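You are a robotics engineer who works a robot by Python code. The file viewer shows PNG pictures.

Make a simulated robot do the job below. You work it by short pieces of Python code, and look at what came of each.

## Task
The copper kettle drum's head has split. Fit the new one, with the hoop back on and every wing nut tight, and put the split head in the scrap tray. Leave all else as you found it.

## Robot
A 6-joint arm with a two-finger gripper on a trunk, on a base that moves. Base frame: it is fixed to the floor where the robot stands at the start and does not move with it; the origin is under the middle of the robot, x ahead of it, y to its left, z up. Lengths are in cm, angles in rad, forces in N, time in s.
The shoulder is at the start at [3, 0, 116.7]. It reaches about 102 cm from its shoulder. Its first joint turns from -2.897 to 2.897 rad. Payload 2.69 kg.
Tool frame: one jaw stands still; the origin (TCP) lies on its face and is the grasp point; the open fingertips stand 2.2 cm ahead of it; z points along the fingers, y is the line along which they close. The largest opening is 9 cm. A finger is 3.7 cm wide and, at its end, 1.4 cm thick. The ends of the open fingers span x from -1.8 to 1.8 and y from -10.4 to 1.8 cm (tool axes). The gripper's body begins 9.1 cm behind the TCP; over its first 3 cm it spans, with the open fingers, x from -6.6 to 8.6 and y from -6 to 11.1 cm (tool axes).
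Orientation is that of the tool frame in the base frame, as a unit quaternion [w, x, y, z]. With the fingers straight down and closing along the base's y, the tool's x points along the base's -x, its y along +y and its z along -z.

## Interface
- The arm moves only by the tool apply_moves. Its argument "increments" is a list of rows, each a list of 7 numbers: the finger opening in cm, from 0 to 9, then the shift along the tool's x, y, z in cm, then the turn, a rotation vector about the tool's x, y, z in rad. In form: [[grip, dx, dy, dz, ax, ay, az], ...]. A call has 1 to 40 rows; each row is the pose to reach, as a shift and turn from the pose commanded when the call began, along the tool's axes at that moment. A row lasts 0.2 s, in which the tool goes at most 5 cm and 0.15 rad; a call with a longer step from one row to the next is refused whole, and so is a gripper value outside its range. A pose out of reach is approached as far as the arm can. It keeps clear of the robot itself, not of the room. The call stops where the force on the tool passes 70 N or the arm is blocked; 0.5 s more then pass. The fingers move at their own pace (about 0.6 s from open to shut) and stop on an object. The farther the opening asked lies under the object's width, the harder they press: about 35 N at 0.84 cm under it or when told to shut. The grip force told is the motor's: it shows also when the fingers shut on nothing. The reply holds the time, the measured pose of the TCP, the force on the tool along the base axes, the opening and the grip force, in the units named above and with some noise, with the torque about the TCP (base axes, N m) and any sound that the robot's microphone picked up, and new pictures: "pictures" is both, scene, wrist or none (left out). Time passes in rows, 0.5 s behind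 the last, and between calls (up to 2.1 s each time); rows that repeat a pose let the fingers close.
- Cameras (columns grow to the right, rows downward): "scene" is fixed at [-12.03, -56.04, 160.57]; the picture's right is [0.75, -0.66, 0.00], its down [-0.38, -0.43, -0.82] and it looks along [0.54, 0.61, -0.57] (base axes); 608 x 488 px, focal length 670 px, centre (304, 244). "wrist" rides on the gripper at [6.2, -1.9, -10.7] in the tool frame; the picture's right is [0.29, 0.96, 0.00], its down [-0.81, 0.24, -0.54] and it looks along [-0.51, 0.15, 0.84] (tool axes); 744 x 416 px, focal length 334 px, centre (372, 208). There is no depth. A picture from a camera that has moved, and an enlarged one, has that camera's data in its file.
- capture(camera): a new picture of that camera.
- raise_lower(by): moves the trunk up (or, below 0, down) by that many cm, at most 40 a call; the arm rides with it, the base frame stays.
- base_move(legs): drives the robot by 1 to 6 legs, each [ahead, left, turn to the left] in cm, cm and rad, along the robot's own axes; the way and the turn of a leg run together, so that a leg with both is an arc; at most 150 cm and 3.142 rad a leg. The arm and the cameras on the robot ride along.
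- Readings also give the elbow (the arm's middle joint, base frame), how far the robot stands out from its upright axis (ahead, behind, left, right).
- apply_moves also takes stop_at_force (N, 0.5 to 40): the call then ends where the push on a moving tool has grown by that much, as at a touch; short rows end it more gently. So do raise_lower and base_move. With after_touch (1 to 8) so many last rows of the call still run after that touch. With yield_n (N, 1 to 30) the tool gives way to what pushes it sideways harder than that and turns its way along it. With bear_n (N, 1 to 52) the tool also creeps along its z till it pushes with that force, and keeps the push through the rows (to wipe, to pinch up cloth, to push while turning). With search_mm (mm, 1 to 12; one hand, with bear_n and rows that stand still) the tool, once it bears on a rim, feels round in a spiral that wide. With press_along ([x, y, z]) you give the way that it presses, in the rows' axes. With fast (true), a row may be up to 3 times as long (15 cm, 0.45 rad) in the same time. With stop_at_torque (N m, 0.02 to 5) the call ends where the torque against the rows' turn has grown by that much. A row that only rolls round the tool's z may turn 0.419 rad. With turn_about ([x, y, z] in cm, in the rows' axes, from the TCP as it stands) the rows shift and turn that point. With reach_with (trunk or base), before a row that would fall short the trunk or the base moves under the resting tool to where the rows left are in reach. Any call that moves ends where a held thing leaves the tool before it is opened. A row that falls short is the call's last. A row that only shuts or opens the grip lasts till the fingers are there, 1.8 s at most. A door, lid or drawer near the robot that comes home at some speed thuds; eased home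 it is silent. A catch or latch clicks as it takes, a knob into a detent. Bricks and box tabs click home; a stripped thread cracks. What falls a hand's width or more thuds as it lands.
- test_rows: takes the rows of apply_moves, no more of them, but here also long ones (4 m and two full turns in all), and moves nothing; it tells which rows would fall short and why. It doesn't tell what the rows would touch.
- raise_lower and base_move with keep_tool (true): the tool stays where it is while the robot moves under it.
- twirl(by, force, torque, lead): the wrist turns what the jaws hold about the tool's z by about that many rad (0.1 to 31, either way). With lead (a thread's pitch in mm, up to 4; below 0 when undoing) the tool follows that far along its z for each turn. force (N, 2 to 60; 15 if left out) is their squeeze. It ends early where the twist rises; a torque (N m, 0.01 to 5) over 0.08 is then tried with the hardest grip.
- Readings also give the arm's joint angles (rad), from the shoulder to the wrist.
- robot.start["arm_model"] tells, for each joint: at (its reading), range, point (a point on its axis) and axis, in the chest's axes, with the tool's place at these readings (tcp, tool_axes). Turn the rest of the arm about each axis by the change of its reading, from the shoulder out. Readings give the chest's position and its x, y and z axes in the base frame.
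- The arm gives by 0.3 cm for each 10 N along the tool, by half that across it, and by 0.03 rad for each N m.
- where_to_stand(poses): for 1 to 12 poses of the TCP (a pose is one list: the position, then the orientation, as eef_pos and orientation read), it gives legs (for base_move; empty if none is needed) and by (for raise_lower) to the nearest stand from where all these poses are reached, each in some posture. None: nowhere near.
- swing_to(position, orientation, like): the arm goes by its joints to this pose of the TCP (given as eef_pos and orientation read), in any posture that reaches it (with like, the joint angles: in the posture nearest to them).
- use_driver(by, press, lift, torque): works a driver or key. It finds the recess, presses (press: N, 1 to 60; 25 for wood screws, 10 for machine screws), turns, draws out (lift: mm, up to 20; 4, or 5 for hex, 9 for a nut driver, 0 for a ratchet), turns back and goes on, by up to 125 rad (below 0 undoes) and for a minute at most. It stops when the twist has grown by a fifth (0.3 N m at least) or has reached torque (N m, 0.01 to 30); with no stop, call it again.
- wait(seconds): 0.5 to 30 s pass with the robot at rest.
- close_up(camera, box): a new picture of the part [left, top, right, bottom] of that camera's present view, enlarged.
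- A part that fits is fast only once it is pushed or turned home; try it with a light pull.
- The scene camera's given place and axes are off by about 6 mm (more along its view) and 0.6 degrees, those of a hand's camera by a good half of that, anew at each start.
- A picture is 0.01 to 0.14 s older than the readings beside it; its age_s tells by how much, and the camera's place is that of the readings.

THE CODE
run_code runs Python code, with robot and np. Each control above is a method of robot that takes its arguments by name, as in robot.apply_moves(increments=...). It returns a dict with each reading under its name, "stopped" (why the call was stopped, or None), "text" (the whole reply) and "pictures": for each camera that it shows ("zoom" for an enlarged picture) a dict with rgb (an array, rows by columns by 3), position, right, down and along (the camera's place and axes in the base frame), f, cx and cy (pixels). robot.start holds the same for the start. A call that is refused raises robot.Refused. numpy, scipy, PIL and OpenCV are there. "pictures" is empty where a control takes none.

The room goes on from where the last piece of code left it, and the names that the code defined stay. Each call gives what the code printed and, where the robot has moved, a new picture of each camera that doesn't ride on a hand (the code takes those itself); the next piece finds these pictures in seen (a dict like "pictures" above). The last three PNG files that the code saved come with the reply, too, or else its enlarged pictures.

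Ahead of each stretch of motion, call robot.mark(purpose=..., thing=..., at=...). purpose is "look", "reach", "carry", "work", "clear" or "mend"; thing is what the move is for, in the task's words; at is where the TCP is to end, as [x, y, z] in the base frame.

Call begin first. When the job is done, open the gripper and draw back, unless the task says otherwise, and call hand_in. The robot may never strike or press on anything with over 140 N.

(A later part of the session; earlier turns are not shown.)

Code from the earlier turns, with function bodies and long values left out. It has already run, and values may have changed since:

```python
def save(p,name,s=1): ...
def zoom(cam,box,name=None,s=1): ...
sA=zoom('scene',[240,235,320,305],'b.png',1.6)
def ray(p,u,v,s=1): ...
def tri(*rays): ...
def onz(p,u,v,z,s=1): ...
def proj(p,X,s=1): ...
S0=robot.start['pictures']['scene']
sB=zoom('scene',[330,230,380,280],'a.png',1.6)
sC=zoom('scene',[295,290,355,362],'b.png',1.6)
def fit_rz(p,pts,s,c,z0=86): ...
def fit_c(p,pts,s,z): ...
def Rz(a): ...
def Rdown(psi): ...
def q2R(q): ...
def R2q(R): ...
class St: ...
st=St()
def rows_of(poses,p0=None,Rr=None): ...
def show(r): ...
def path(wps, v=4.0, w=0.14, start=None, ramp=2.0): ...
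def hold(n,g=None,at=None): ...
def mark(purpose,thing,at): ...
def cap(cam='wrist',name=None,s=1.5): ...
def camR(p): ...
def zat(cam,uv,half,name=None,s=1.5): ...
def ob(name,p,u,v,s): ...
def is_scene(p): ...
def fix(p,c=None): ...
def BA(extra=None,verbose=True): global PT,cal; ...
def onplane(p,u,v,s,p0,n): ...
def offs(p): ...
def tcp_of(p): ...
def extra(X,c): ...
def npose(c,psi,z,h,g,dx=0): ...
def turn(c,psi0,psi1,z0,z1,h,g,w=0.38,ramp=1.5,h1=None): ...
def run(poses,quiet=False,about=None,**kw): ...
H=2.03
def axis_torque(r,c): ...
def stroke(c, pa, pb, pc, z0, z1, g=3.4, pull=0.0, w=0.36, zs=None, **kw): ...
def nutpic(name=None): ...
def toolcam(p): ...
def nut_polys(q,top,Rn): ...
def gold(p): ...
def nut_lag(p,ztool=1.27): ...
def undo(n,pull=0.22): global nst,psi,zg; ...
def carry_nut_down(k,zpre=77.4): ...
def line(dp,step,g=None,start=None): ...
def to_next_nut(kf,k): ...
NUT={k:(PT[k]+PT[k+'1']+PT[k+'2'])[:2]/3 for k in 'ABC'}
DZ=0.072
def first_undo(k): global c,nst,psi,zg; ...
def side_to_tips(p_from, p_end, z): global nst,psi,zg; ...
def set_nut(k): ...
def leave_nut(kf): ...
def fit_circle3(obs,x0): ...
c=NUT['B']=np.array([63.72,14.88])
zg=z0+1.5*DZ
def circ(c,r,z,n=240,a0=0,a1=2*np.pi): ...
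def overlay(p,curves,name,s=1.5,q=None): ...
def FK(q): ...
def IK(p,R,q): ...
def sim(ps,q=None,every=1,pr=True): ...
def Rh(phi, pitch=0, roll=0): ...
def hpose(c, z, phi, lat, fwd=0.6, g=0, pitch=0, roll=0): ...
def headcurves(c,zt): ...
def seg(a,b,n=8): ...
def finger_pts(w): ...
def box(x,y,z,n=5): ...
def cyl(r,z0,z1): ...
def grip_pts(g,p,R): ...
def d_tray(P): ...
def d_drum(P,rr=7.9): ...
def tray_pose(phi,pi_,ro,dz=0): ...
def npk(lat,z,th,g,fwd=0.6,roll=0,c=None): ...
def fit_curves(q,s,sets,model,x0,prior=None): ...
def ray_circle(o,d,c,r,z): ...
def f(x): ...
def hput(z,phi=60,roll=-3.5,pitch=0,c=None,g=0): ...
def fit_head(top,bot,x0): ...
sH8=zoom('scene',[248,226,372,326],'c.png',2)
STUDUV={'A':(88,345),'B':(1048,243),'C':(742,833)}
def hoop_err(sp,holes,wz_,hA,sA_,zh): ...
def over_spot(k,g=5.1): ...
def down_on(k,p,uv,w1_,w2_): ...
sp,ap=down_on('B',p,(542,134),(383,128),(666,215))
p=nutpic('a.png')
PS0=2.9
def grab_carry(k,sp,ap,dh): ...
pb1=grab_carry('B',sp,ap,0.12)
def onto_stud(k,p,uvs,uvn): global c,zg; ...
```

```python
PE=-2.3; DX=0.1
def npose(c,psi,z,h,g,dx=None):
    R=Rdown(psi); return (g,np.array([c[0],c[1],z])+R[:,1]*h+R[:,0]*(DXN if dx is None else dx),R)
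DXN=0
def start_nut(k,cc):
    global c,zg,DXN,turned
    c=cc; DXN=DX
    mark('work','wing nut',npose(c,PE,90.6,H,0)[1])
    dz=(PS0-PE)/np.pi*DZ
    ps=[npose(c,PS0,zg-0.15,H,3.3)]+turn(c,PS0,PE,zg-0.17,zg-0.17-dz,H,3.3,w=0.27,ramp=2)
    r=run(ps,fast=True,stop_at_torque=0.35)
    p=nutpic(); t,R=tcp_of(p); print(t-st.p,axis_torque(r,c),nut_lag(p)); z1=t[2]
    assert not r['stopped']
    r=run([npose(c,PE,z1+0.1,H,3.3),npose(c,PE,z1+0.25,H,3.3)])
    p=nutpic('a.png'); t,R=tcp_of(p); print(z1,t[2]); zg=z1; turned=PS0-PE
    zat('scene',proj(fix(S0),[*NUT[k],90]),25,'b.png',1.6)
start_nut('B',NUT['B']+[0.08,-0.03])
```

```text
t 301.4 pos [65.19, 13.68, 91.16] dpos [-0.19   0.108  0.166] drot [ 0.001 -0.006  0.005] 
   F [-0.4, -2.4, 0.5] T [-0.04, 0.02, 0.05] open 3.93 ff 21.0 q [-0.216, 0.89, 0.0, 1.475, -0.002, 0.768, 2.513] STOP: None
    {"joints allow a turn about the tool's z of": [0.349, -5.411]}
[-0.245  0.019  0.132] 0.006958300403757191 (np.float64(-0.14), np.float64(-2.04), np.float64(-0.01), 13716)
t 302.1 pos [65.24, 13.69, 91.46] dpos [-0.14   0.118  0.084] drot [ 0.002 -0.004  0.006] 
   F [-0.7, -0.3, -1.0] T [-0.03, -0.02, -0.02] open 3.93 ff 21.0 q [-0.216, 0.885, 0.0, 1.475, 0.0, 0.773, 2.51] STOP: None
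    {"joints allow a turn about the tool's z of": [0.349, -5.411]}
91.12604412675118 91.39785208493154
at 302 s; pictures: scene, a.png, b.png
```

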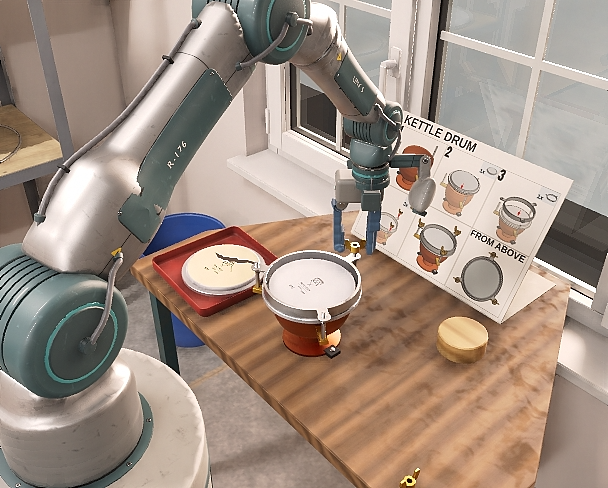

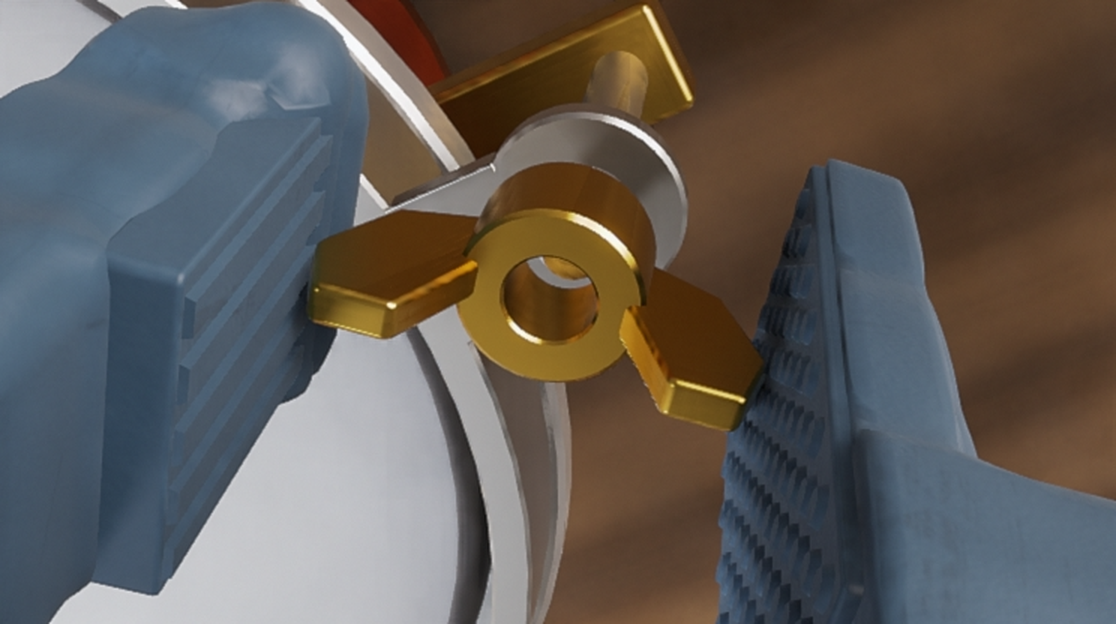

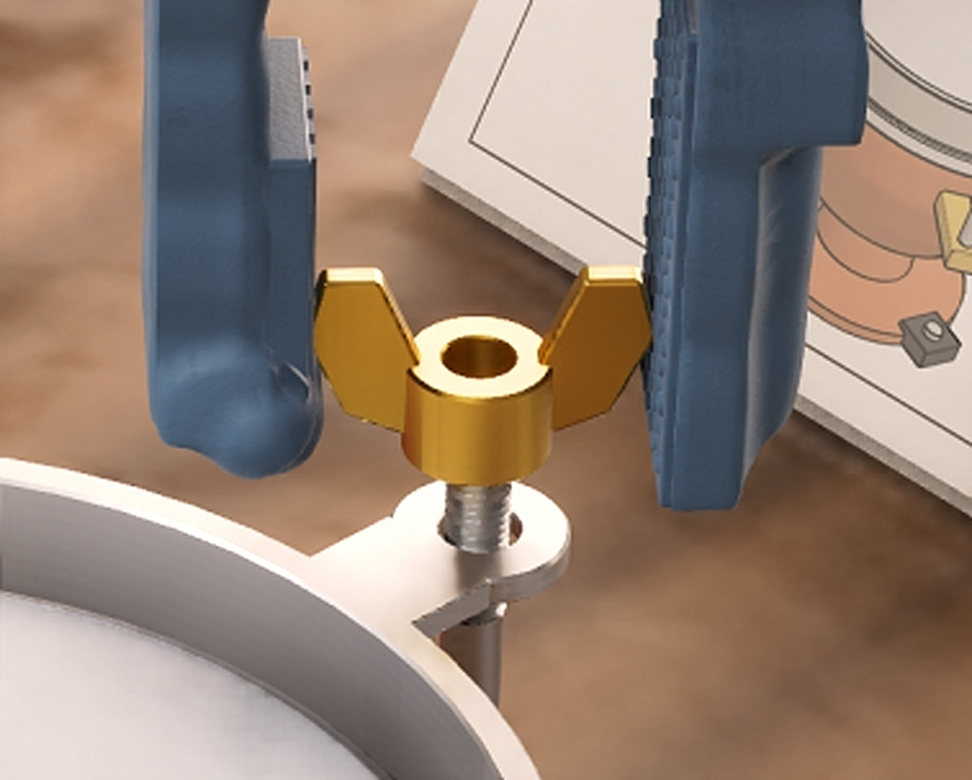

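```python
mark('mend','wing nut',npose(c,-2.65,91.0,H,0)[1])
ps=[npose(c,PE,91.15,H,3.3),npose(c,PE,91.0,H,3.3)]+turn(c,PE,-2.68,91.0,91.0,H,3.3,w=0.07,ramp=0)
r=run(ps,bear_n=6); print(r['text'])
p=nutpic('a.png'); t,R=tcp_of(p); print(t)
zat('scene',proj(fix(S0),[*NUT['B'],90]),25,'b.png',1.6)
```

```text
t 304.1 pos [64.55, 13.02, 90.8] dpos [-0.244 -0.057 -0.2  ] drot [0.002 0.    0.007] 
   F [-2.1, -2.5, 6.3] T [0.04, 0.0, 0.1] open 3.93 ff 20.4 q [-0.208, 0.885, 0.0, 1.497, 0.003, 0.754, 2.878] STOP: None
    {"joints allow a turn about the tool's z of": [0.0, -5.76]}
time: 304.1
eef_pos: [64.55, 13.02, 90.8]
orientation: [-0.001, 0.973, 0.232, 0.0]
contact_force: [-2.1, -2.5, 6.3]
wrist_torque: [0.04, 0.0, 0.1]
opening: 3.93
finger_force: 20.4
joint angles: [-0.208, 0.885, 0.0, 1.497, 0.003, 0.754, 2.878]
elbow: [36.1, 7.35, 139.26]
joints allow a turn about the tool's z of: [0.0, -5.76]
trunk travel left (down, up): [-23.6, 30.4]
robot x, y, heading: [0.07, -0.03, -0.0]
stands out: [72.1, 27.0, 27.0, 27.0]
chest position: [0.34, -0.01, 116.61]
chest axes: [[1.0, 0.0, -0.0031], [0.0, 1.0, -0.0004], [0.0031, 0.0004, 1.0]]
[64.673 13.133 90.765]
at 304 s; pictures: scene, a.png, b.png
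```

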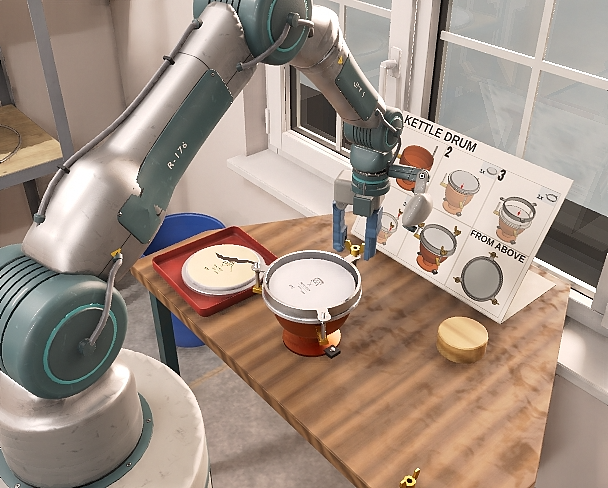

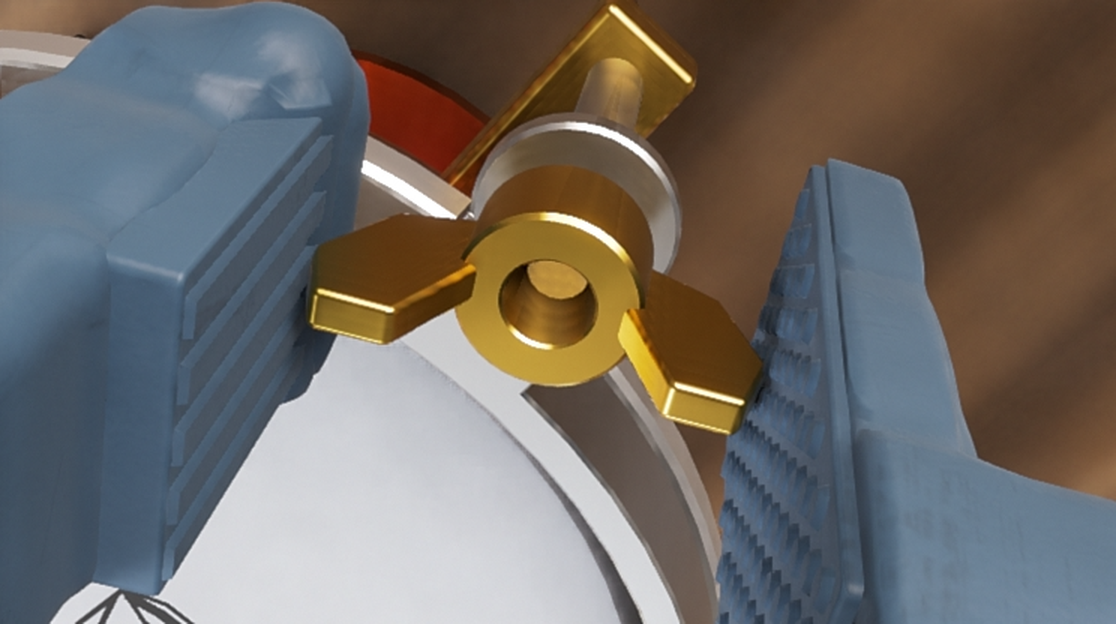

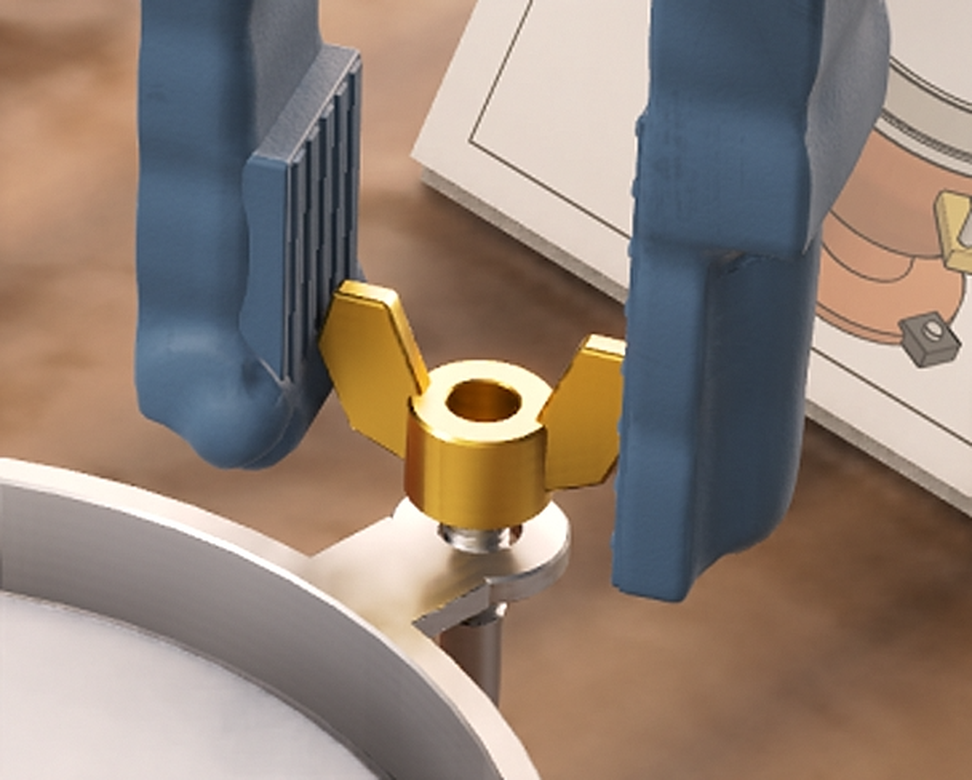

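```python
def nut_z(sp_,k,uv,s=1.6):
    S=onz(fix(sH8),*STUDUV[k],89.1,2); o,d=ray(fix(sp_),*uv,s); t=((S[:2]-o[:2])@d[:2])/(d[:2]@d[:2]); return o[2]+t*d[2]
sb=zat('scene',proj(fix(S0),[*NUT['B'],90]),25); print(nut_z(sb,'B',(484,400)),nut_z(sB,'B',(489,311)),nut_z(sA,'A',(224,283)),nut_z(sC,'C',(475,220)))
st.p[2]=90.6; DXN=0; c=NUT['B']+[0.03,-0.03]
def back(pa,pb,z0):
    return [npose(c,pa,z0,H+0.1,5.1),npose(c,pa,z0,2.55,5.1)]+turn(c,pa,pb,z0,z0,2.55,5.1,w=0.43,ramp=1.5)
mark('work','wing nut',npose(c,PE,90.6,H,0)[1])
pa=-2.68; pb=pa+np.pi
r=run(hold(1,5.1)+back(pa,pb,90.95),fast=True)
p=nutpic('a.png'); t,R=tcp_of(p); print(t-st.p); sb=zat('scene',proj(fix(S0),[*NUT['B'],90]),25,'b.png',1.6)
```

```text
89.83824605316116 89.32263090740925 89.32029601934546 89.32732909175762
t 308.0 pos [62.38, 17.23, 90.96] dpos [-0.234  0.097  0.01 ] drot [-0.001 -0.004  0.003] 
   F [-0.1, 0.6, 0.7] T [0.01, 0.0, 0.05] open 5.13 ff 0.1 q [-0.281, 0.86, 0.0, 1.546, -0.002, 0.728, -0.182] STOP: None
    {"joints allow a turn about the tool's z of": [3.142, -2.793]}
[-0.053 -0.044 -0.016]
at 308 s; pictures: scene, a.png, b.png
```

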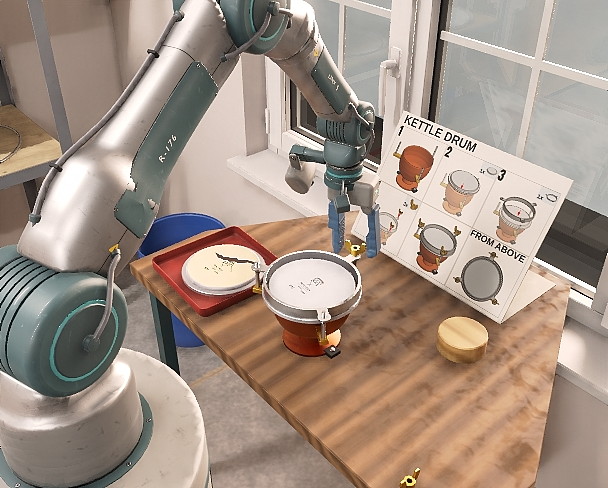

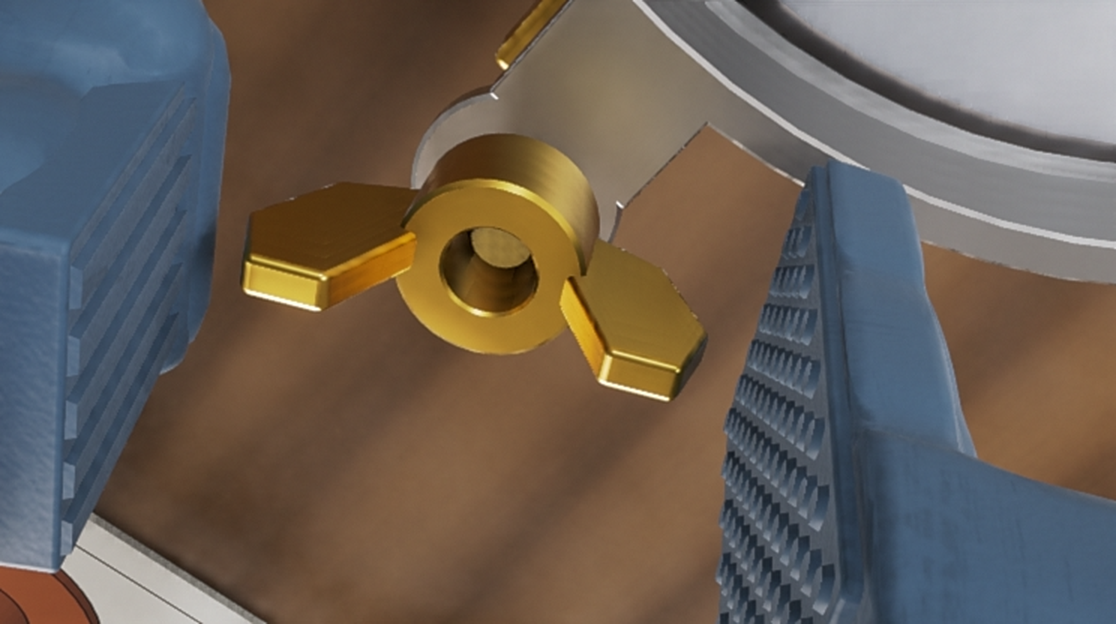

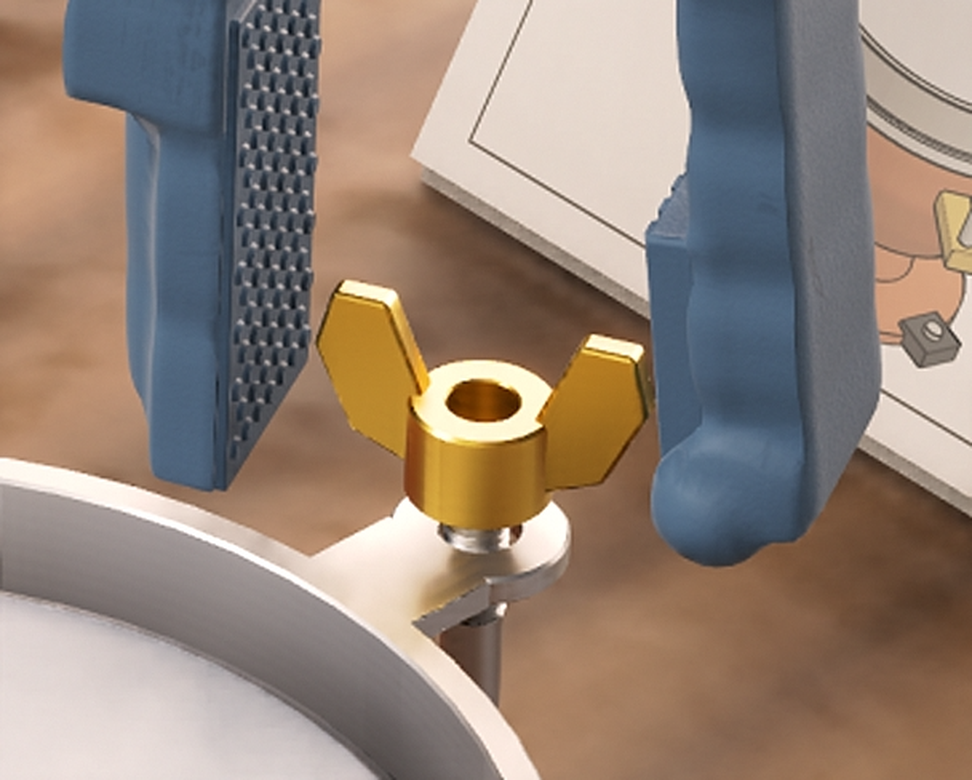

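```python
def fwd(pb,pc,z0,z1,press=0,pull=0,g=3.4,w=0.36):
    ps=[npose(c,pb,z0,H+0.05,g)]+[npose(c,pb,z0,H,g)]*2
    if press: ps+=[npose(c,pb,z0-press,H,g)]
    ps+=turn(c,pb,pc,z0-press,z1-press,H,g,w=w,ramp=1.5)
    if pull: ps+=[npose(c,pc,z1,H,g),npose(c,pc,z1+pull,H,g)]
    return ps
zg=90.95
r=run(fwd(pb,pa,zg,zg-DZ,press=0.25,pull=0.3,w=0.3),fast=True,stop_at_torque=0.4); zg-=DZ
p=nutpic('a.png'); t,R=tcp_of(p); print(t-st.p); sb=zat('scene',proj(fix(S0),[*NUT['B'],90]),25,'b.png',1.6)
```

```text
t 311.9 pos [64.54, 13.07, 90.91] dpos [-0.114  0.038 -0.268] drot [-0.001 -0.002  0.003] 
   F [0.6, -3.1, -5.9] T [-0.06, -0.09, 0.07] open 3.94 ff 19.3 q [-0.209, 0.88, 0.0, 1.506, -0.003, 0.749, 2.89] STOP: None
    {"joints allow a turn about the tool's z of": [0.0, -5.76]}
[-0.091 -0.015 -0.489]
at 312 s; pictures: scene, a.png, b.png
```

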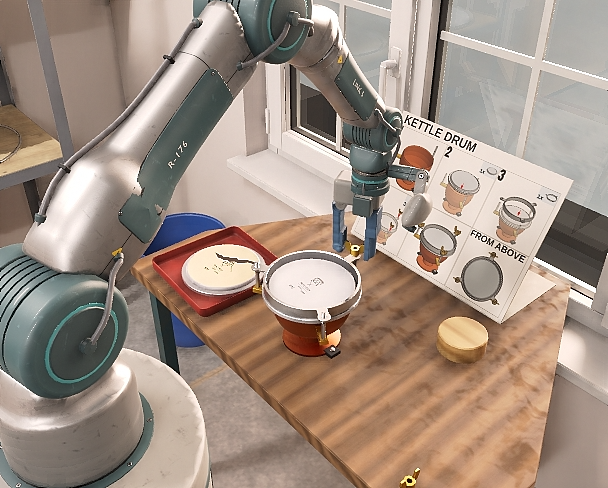

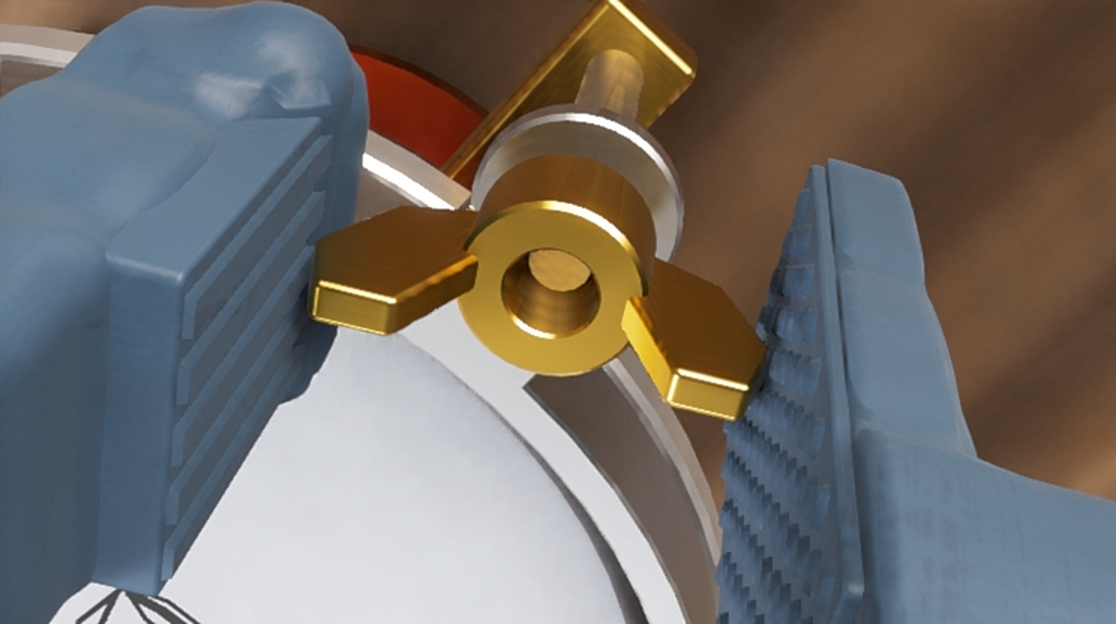

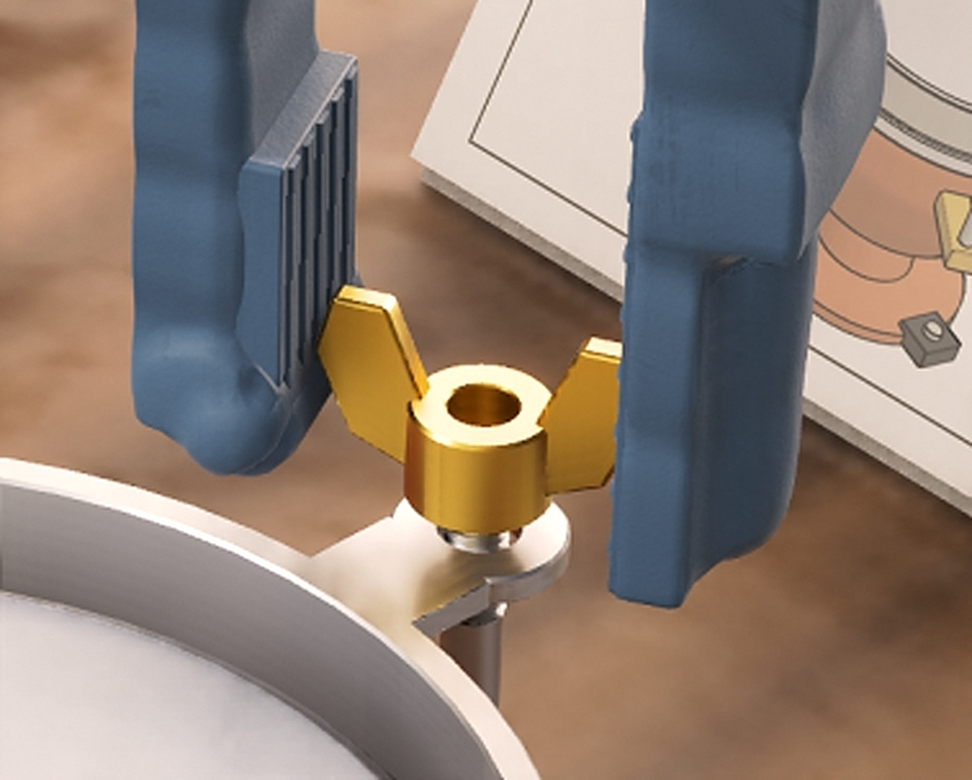

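```python
DZ=0.0625
def run_down(n,last_slow=True):
    global pa,zg
    for i in range(n):
        x,y,d,s=nut_lag(nutpic()); d+=0.01
        if abs(d)>0.2: print('lag',d); return
        d=d if abs(d)>0.055 else 0
        ps=back(pa,pa+d+np.pi,zg)+fwd(pa+d+np.pi,pa+d,zg,zg-DZ,w=0.25 if (last_slow and i==n-1) else 0.36)
        r=run(ps,fast=True,quiet=True); pa+=d; zg-=DZ
        p=nutpic(); t,R=tcp_of(p); T=axis_torque(r,c)
        print(i,'z',round(zg,2),'d',t-st.p,'F',r['contact_force'],'Tz',round(T,3),'op',r['opening'],np.array(nut_lag(p)),r['stopped'],[l for l in r['text'].split('\n') if 'sound' in l or 'heard' in l])
        if r['stopped'] or T>0.15 or r['opening']<3.7: return
zg=90.85
run_down(7)
nutpic('a.png'); sb=zat('scene',proj(fix(S0),[*NUT['B'],90]),25,'b.png',1.6); zoom('scene',[248,226,372,326],'c.png',2); print(pa)
```

```text
0 z 90.79 d [-0.089 -0.012 -0.136] F [2.0, -2.8, 1.1] Tz 0.001 op 3.94 [   -0.06    -2.04     0.02 13240.  ] None []
1 z 90.72 d [-0.033  0.008 -0.077] F [3.2, -3.1, -0.1] Tz 0.05 op 3.94 [   -0.02    -2.04     0.02 13165.  ] None []
2 z 90.66 d [-0.053  0.048  0.03 ] F [1.7, -2.5, 1.4] Tz 0.048 op 3.94 [   -0.06    -2.06     0.03 12456.  ] None []
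3 z 90.6 d [-0.225 -0.043 -0.054] F [1.7, -1.1, 0.6] Tz 0.021 op 3.94 [    0.      -2.06     0.03 12158.  ] None []
4 z 90.54 d [-0.029  0.033 -0.015] F [5.2, -1.6, 0.0] Tz 0.04 op 3.94 [   -0.08    -2.04     0.04 12079.  ] None []
5 z 90.47 d [-0.083  0.065  0.02 ] F [3.7, -2.0, 0.5] Tz 0.059 op 3.94 [   -0.1     -2.04     0.05 12008.  ] None []
6 z 90.41 d [-0.011 -0.049 -0.193] F [4.4, -0.3, -1.0] Tz 0.044 op 3.94 [   -0.14    -2.04    -0.02 12042.  ] None []
-2.62
at 351 s; pictures: scene, a.png, b.png, c.png
```

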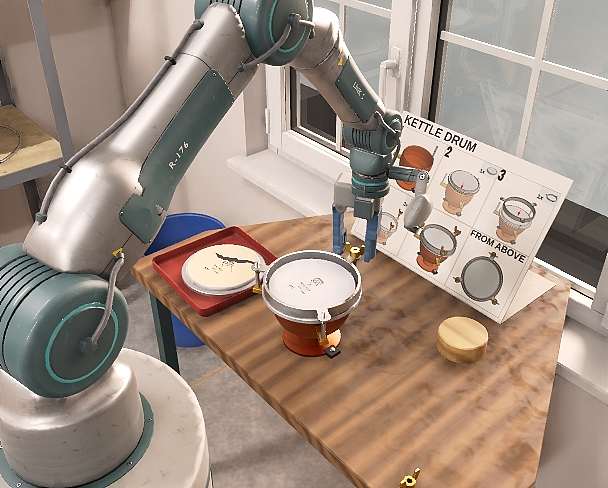

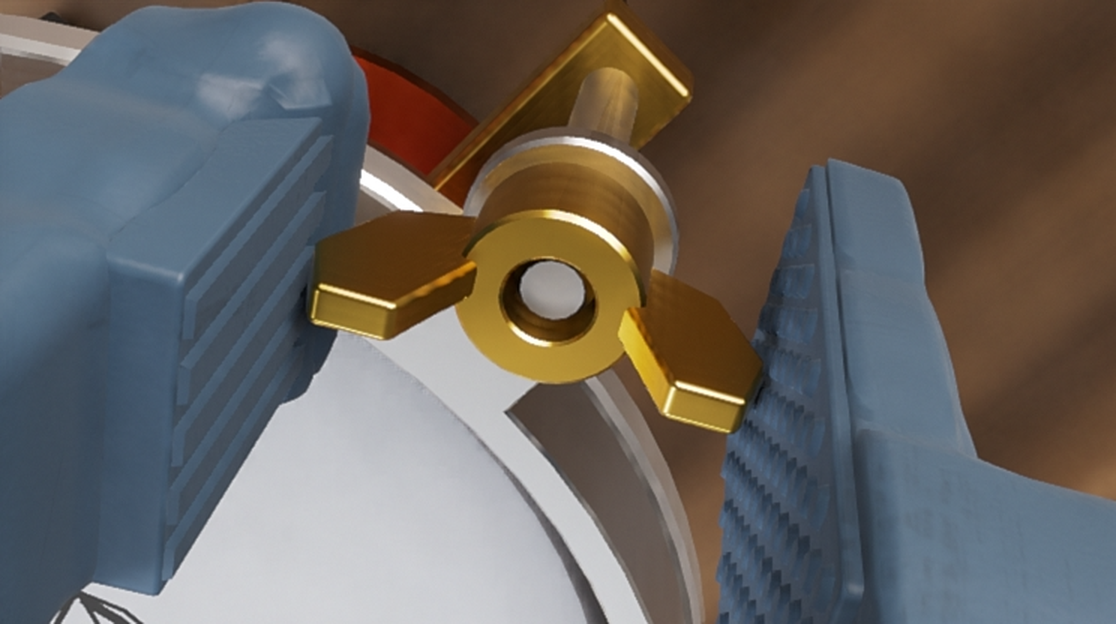

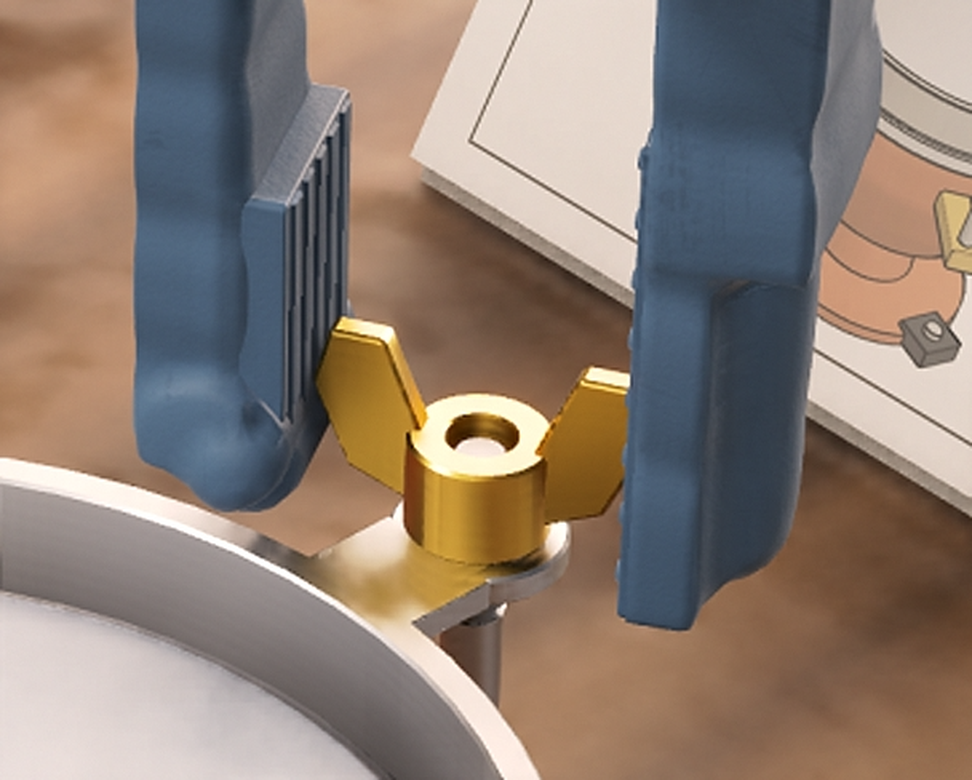

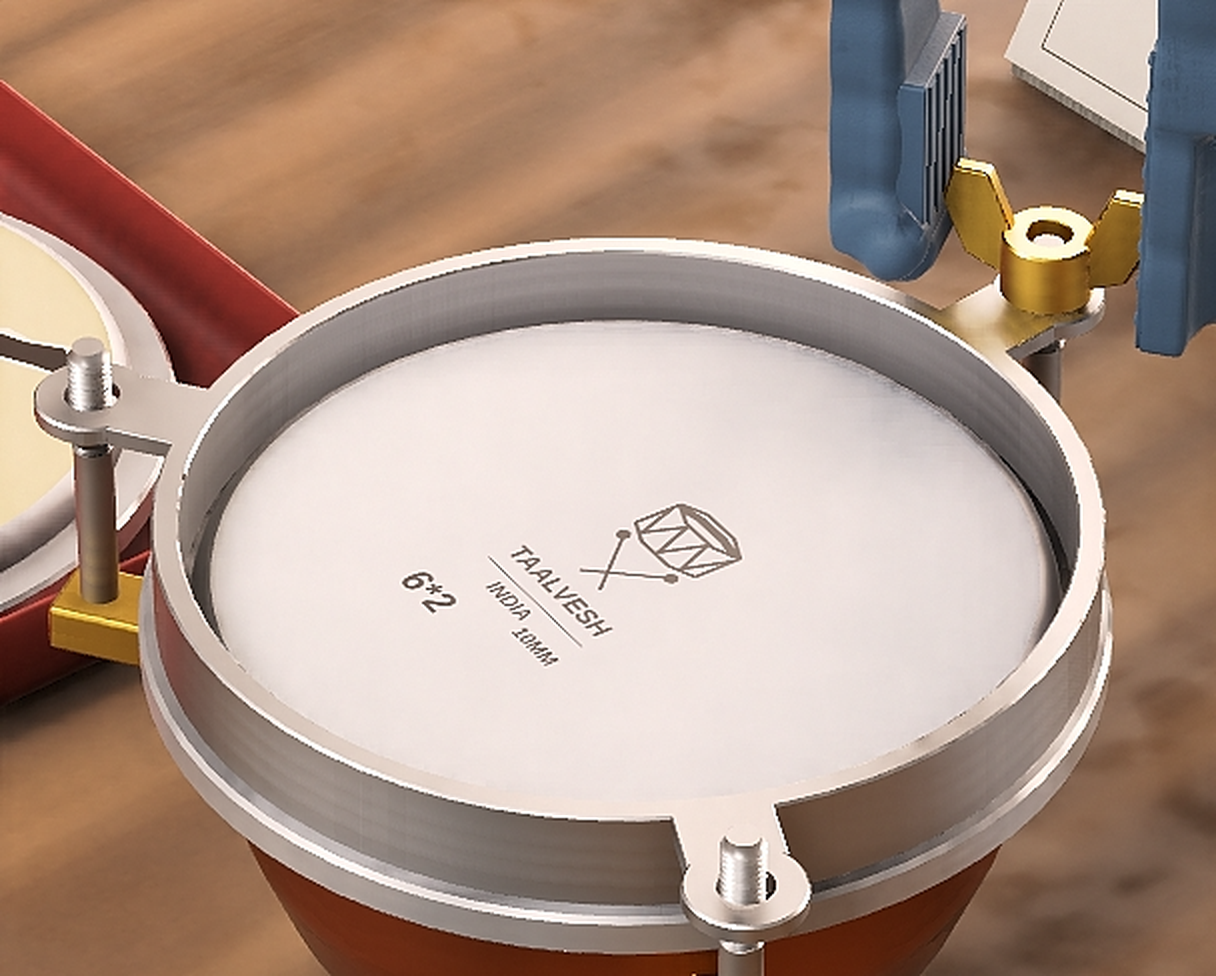

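```python
print(nut_z(sb,'B',(482,434))); ANG={'B':pa}; CEN={'B':c.copy()}
def let_go(pa):
    mark('clear','wing nut',npose(c,pa,93.5,2.5,0)[1]); z=st.p[2]
    return run([npose(c,pa,z,H+0.1,5.1),npose(c,pa,z,2.5,5.1),npose(c,pa,z+0.8,2.5,5.1),npose(c,pa,93.3,2.5,5.1)],quiet=True)
let_go(pa)
over_spot('A')
p=nutpic('a.png'); t,R=tcp_of(p); print(t-st.p)
```

```text
89.34356122140625
t 358.1 pos [39.38, -19.0, 79.79] dpos [-0.12  0.   -0.11] drot [-0.001 -0.004 -0.003] 
   F [-0.3, 0.1, 0.3] T [-0.05, -0.03, -0.02] open 5.13 ff 0.2 q [0.482, 0.845, 0.0, 2.197, 0.024, 0.094, -2.073] STOP: None
    {"joints allow a turn about the tool's z of": [5.061, -1.047]}
[-0.03   0.144 -0.085]
at 358 s; pictures: scene, a.png
```

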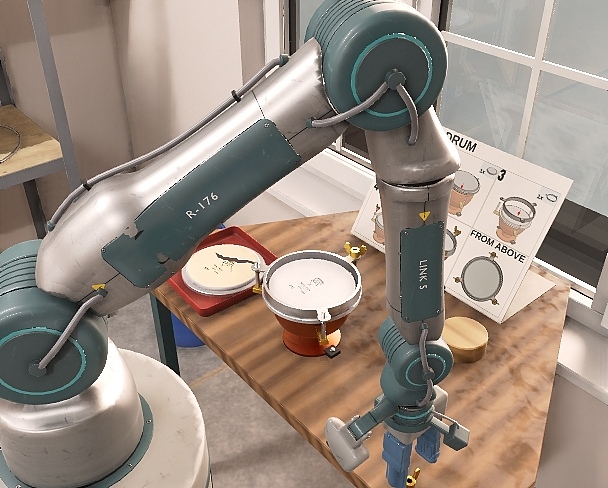

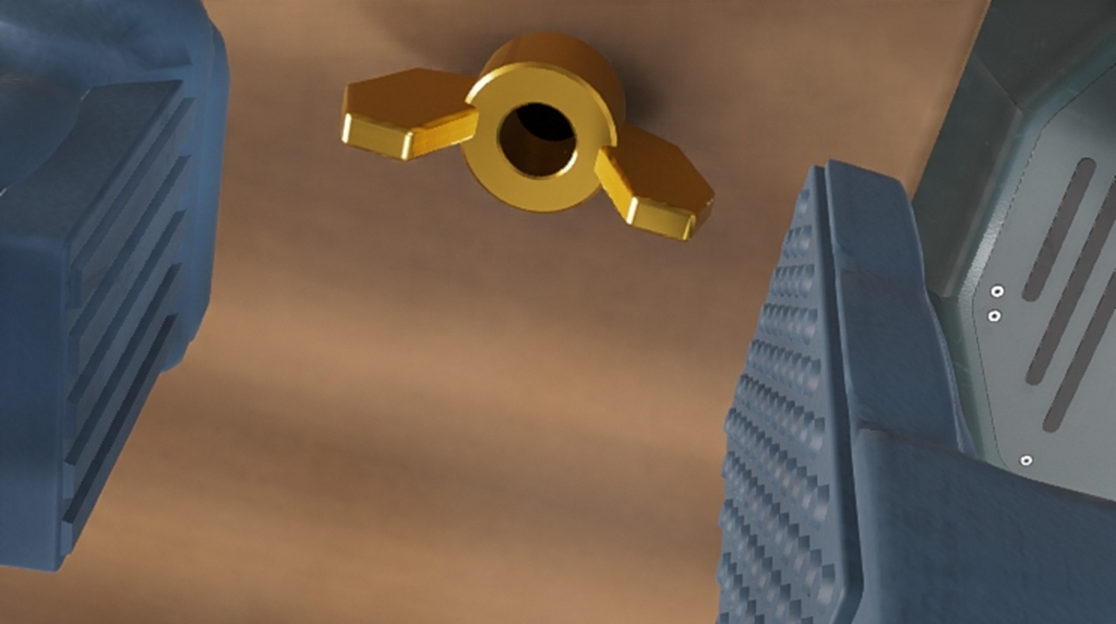

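```python
sp,ap=down_on('A',p,(538,140),(377,136),(661,217))
p=nutpic('c.png'); x,y,d,s=nut_lag(p); print(x,y,d,s)
assert abs(y+2.15)<0.2 and abs(d)<0.08 and abs(x+0.08)<0.25
pa1=grab_carry('A',sp,ap,-y-2.04)
```

```text
nut [ 42.188 -18.92 ] 1.5630891920881336 arm err [-0.03   0.144]
t 359.4 pos [39.78, -18.86, 76.38] dpos [-0.229  0.144  0.   ] drot [ 0.001 -0.001  0.005] 
   F [0.2, 0.5, 0.6] T [0.02, 0.02, 0.01] open 5.13 ff 0.1 q [0.476, 0.939, 0.0, 2.15, 0.037, 0.049, -2.08] STOP: None
    {"joints allow a turn about the tool's z of": [5.236, -1.047]}
0.02 -2.26 -0.03 14125
t 360.7 pos [40.05, -18.79, 76.34] dpos [-0.179  0.215 -0.04 ] drot [ 0.     0.    -0.001] 
   F [-1.4, 1.0, -0.1] T [-0.03, 0.0, 0.0] open 3.93 ff 20.6 q [0.473, 0.939, 0.0, 2.142, 0.033, 0.059, -2.068] STOP: None
    {'mean force': [-0.14, 0.33, -0.04], "joints allow a turn about the tool's z of": [5.236, -1.047]}
t 365.4 pos [47.44, 22.44, 94.17] dpos [-0.054  0.081  0.17 ] drot [ 0.002 -0.    -0.003] 
   F [-0.4, -0.3, -0.8] T [-0.01, 0.0, -0.02] open 3.93 ff 20.3 q [-0.469, 0.604, 0.0, 1.986, -0.002, 0.548, -2.426] STOP: None
    {"joints allow a turn about the tool's z of": [5.411, -0.524]}
[-0.072  0.147  0.058]
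at 365 s; pictures: scene, c.png, a.png, b.png
```

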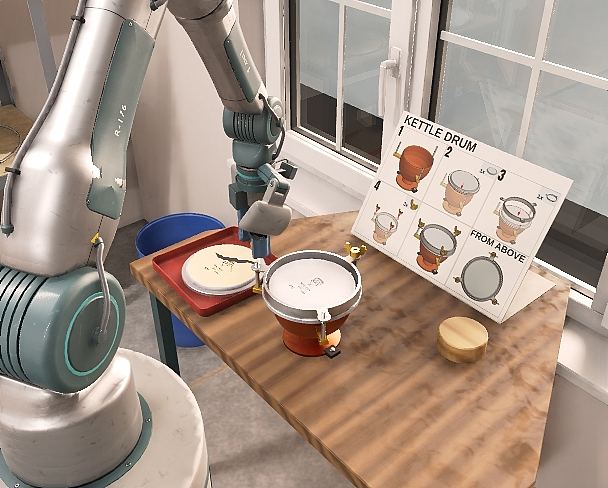

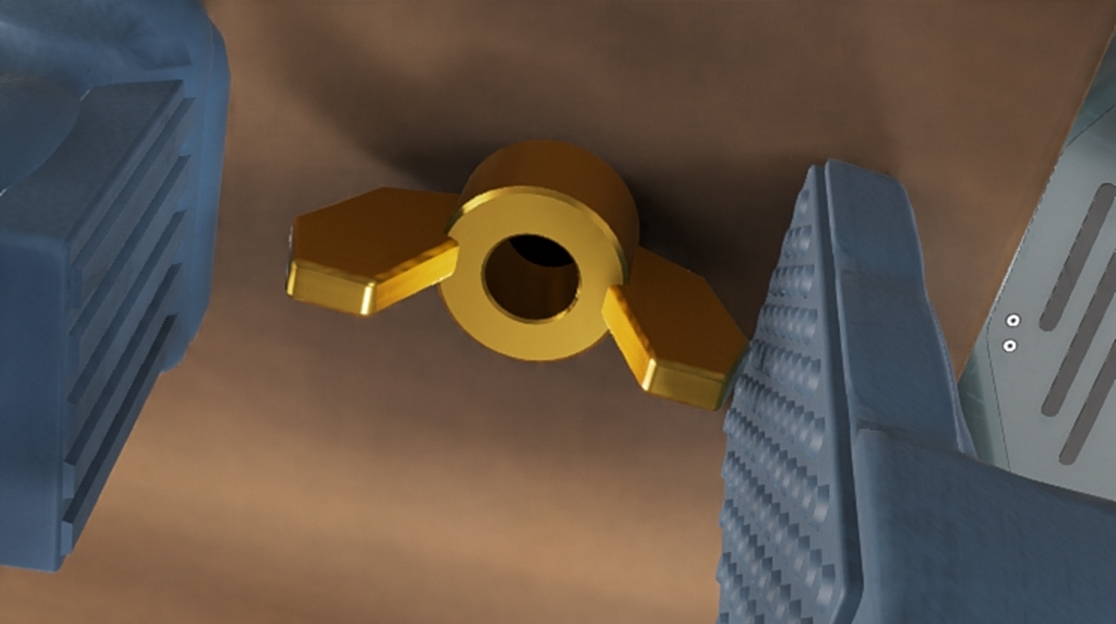

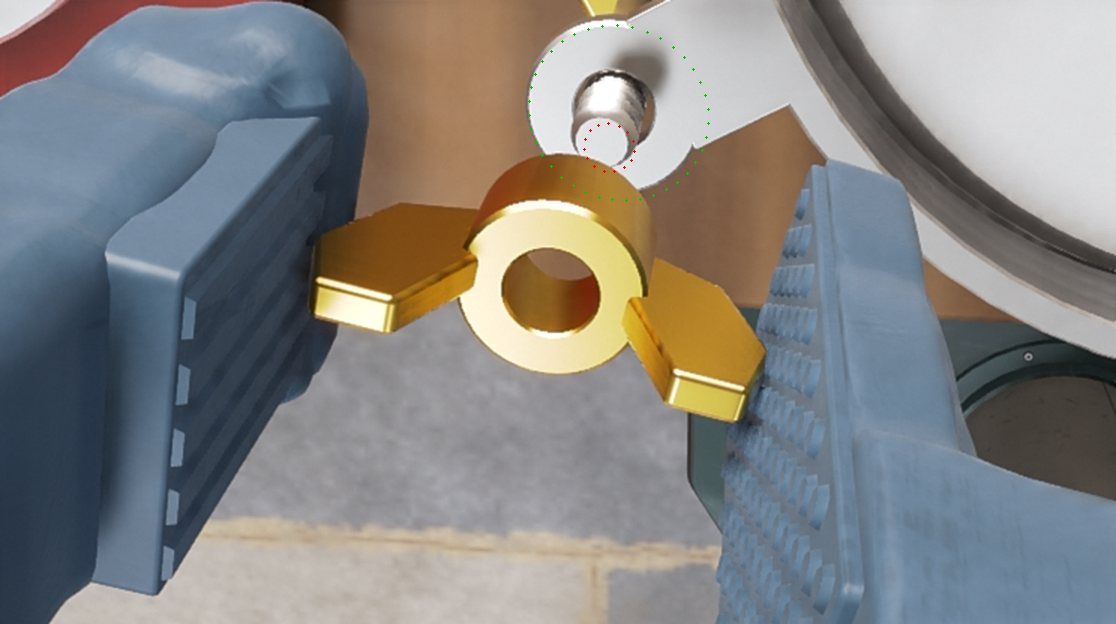

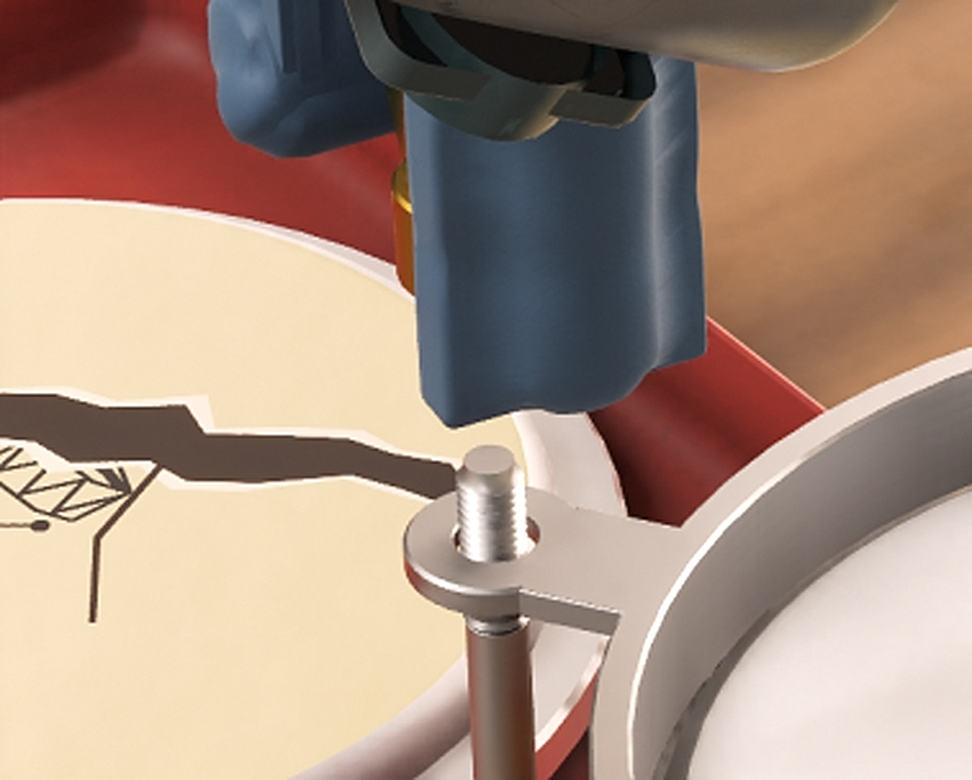

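```python
def onto_stud(k,p,uvs,uvn):
    global c,zg
    q=fix(p); t,R=tcp_of(p)
    S=onz(q,*uvs,89.1,1.5); N=onz(q,*uvn,t[2]-0.95,1.5); print('stud',S,'nut',N,'nut in tool',R.T@(N-t))
    c=NUT[k]+(S-N)[:2]; print('c',c)
    a=npose(c,PS0,91.8,H,3.3)
    r=run(path([a],v=0.5,ramp=1)+line([0,0,-1.3],0.15,start=a),stop_at_force=5)
    p=nutpic('a.png'); t,R=tcp_of(p); print(t,t-a[1]); zg=t[2]
    if r['stopped']: _,st.p,st.R=npose(c,PS0,zg,H,0)
    zat('scene',proj(fix(S0),[*NUT[k],90]),25,'b.png',1.6)
onto_stud('A',pa1,(602,143),(551,293))
```

```text
stud [48.031 24.41  89.1  ] nut [47.996 24.455 93.108] nut in tool [ 0.083 -2.029  0.954]
c [48.016 24.285]
t 368.7 pos [47.44, 22.36, 90.89] dpos [0.07  0.007 0.149] drot [ 0.002  0.003 -0.002] 
   F [-0.6, -1.6, -1.8] T [-0.05, 0.03, -0.02] open 3.93 ff 20.8 q [-0.468, 0.668, 0.0, 1.984, -0.002, 0.485, -2.426] STOP: stopped in row 14: the force on the tool changed by as much as was asked; the commanded pose now lies on the row's line, as far along as the tool got
    {"joints allow a turn about the tool's z of": [5.411, -0.524], 'stopped in row 14': "the force on the tool changed by as much as was asked; the commanded pose now lies on the row's line, as far along as the tool got"}
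[47.37  22.353 90.741] [-0.16   0.039 -1.059]
at 369 s; pictures: scene, a.png, b.png
```

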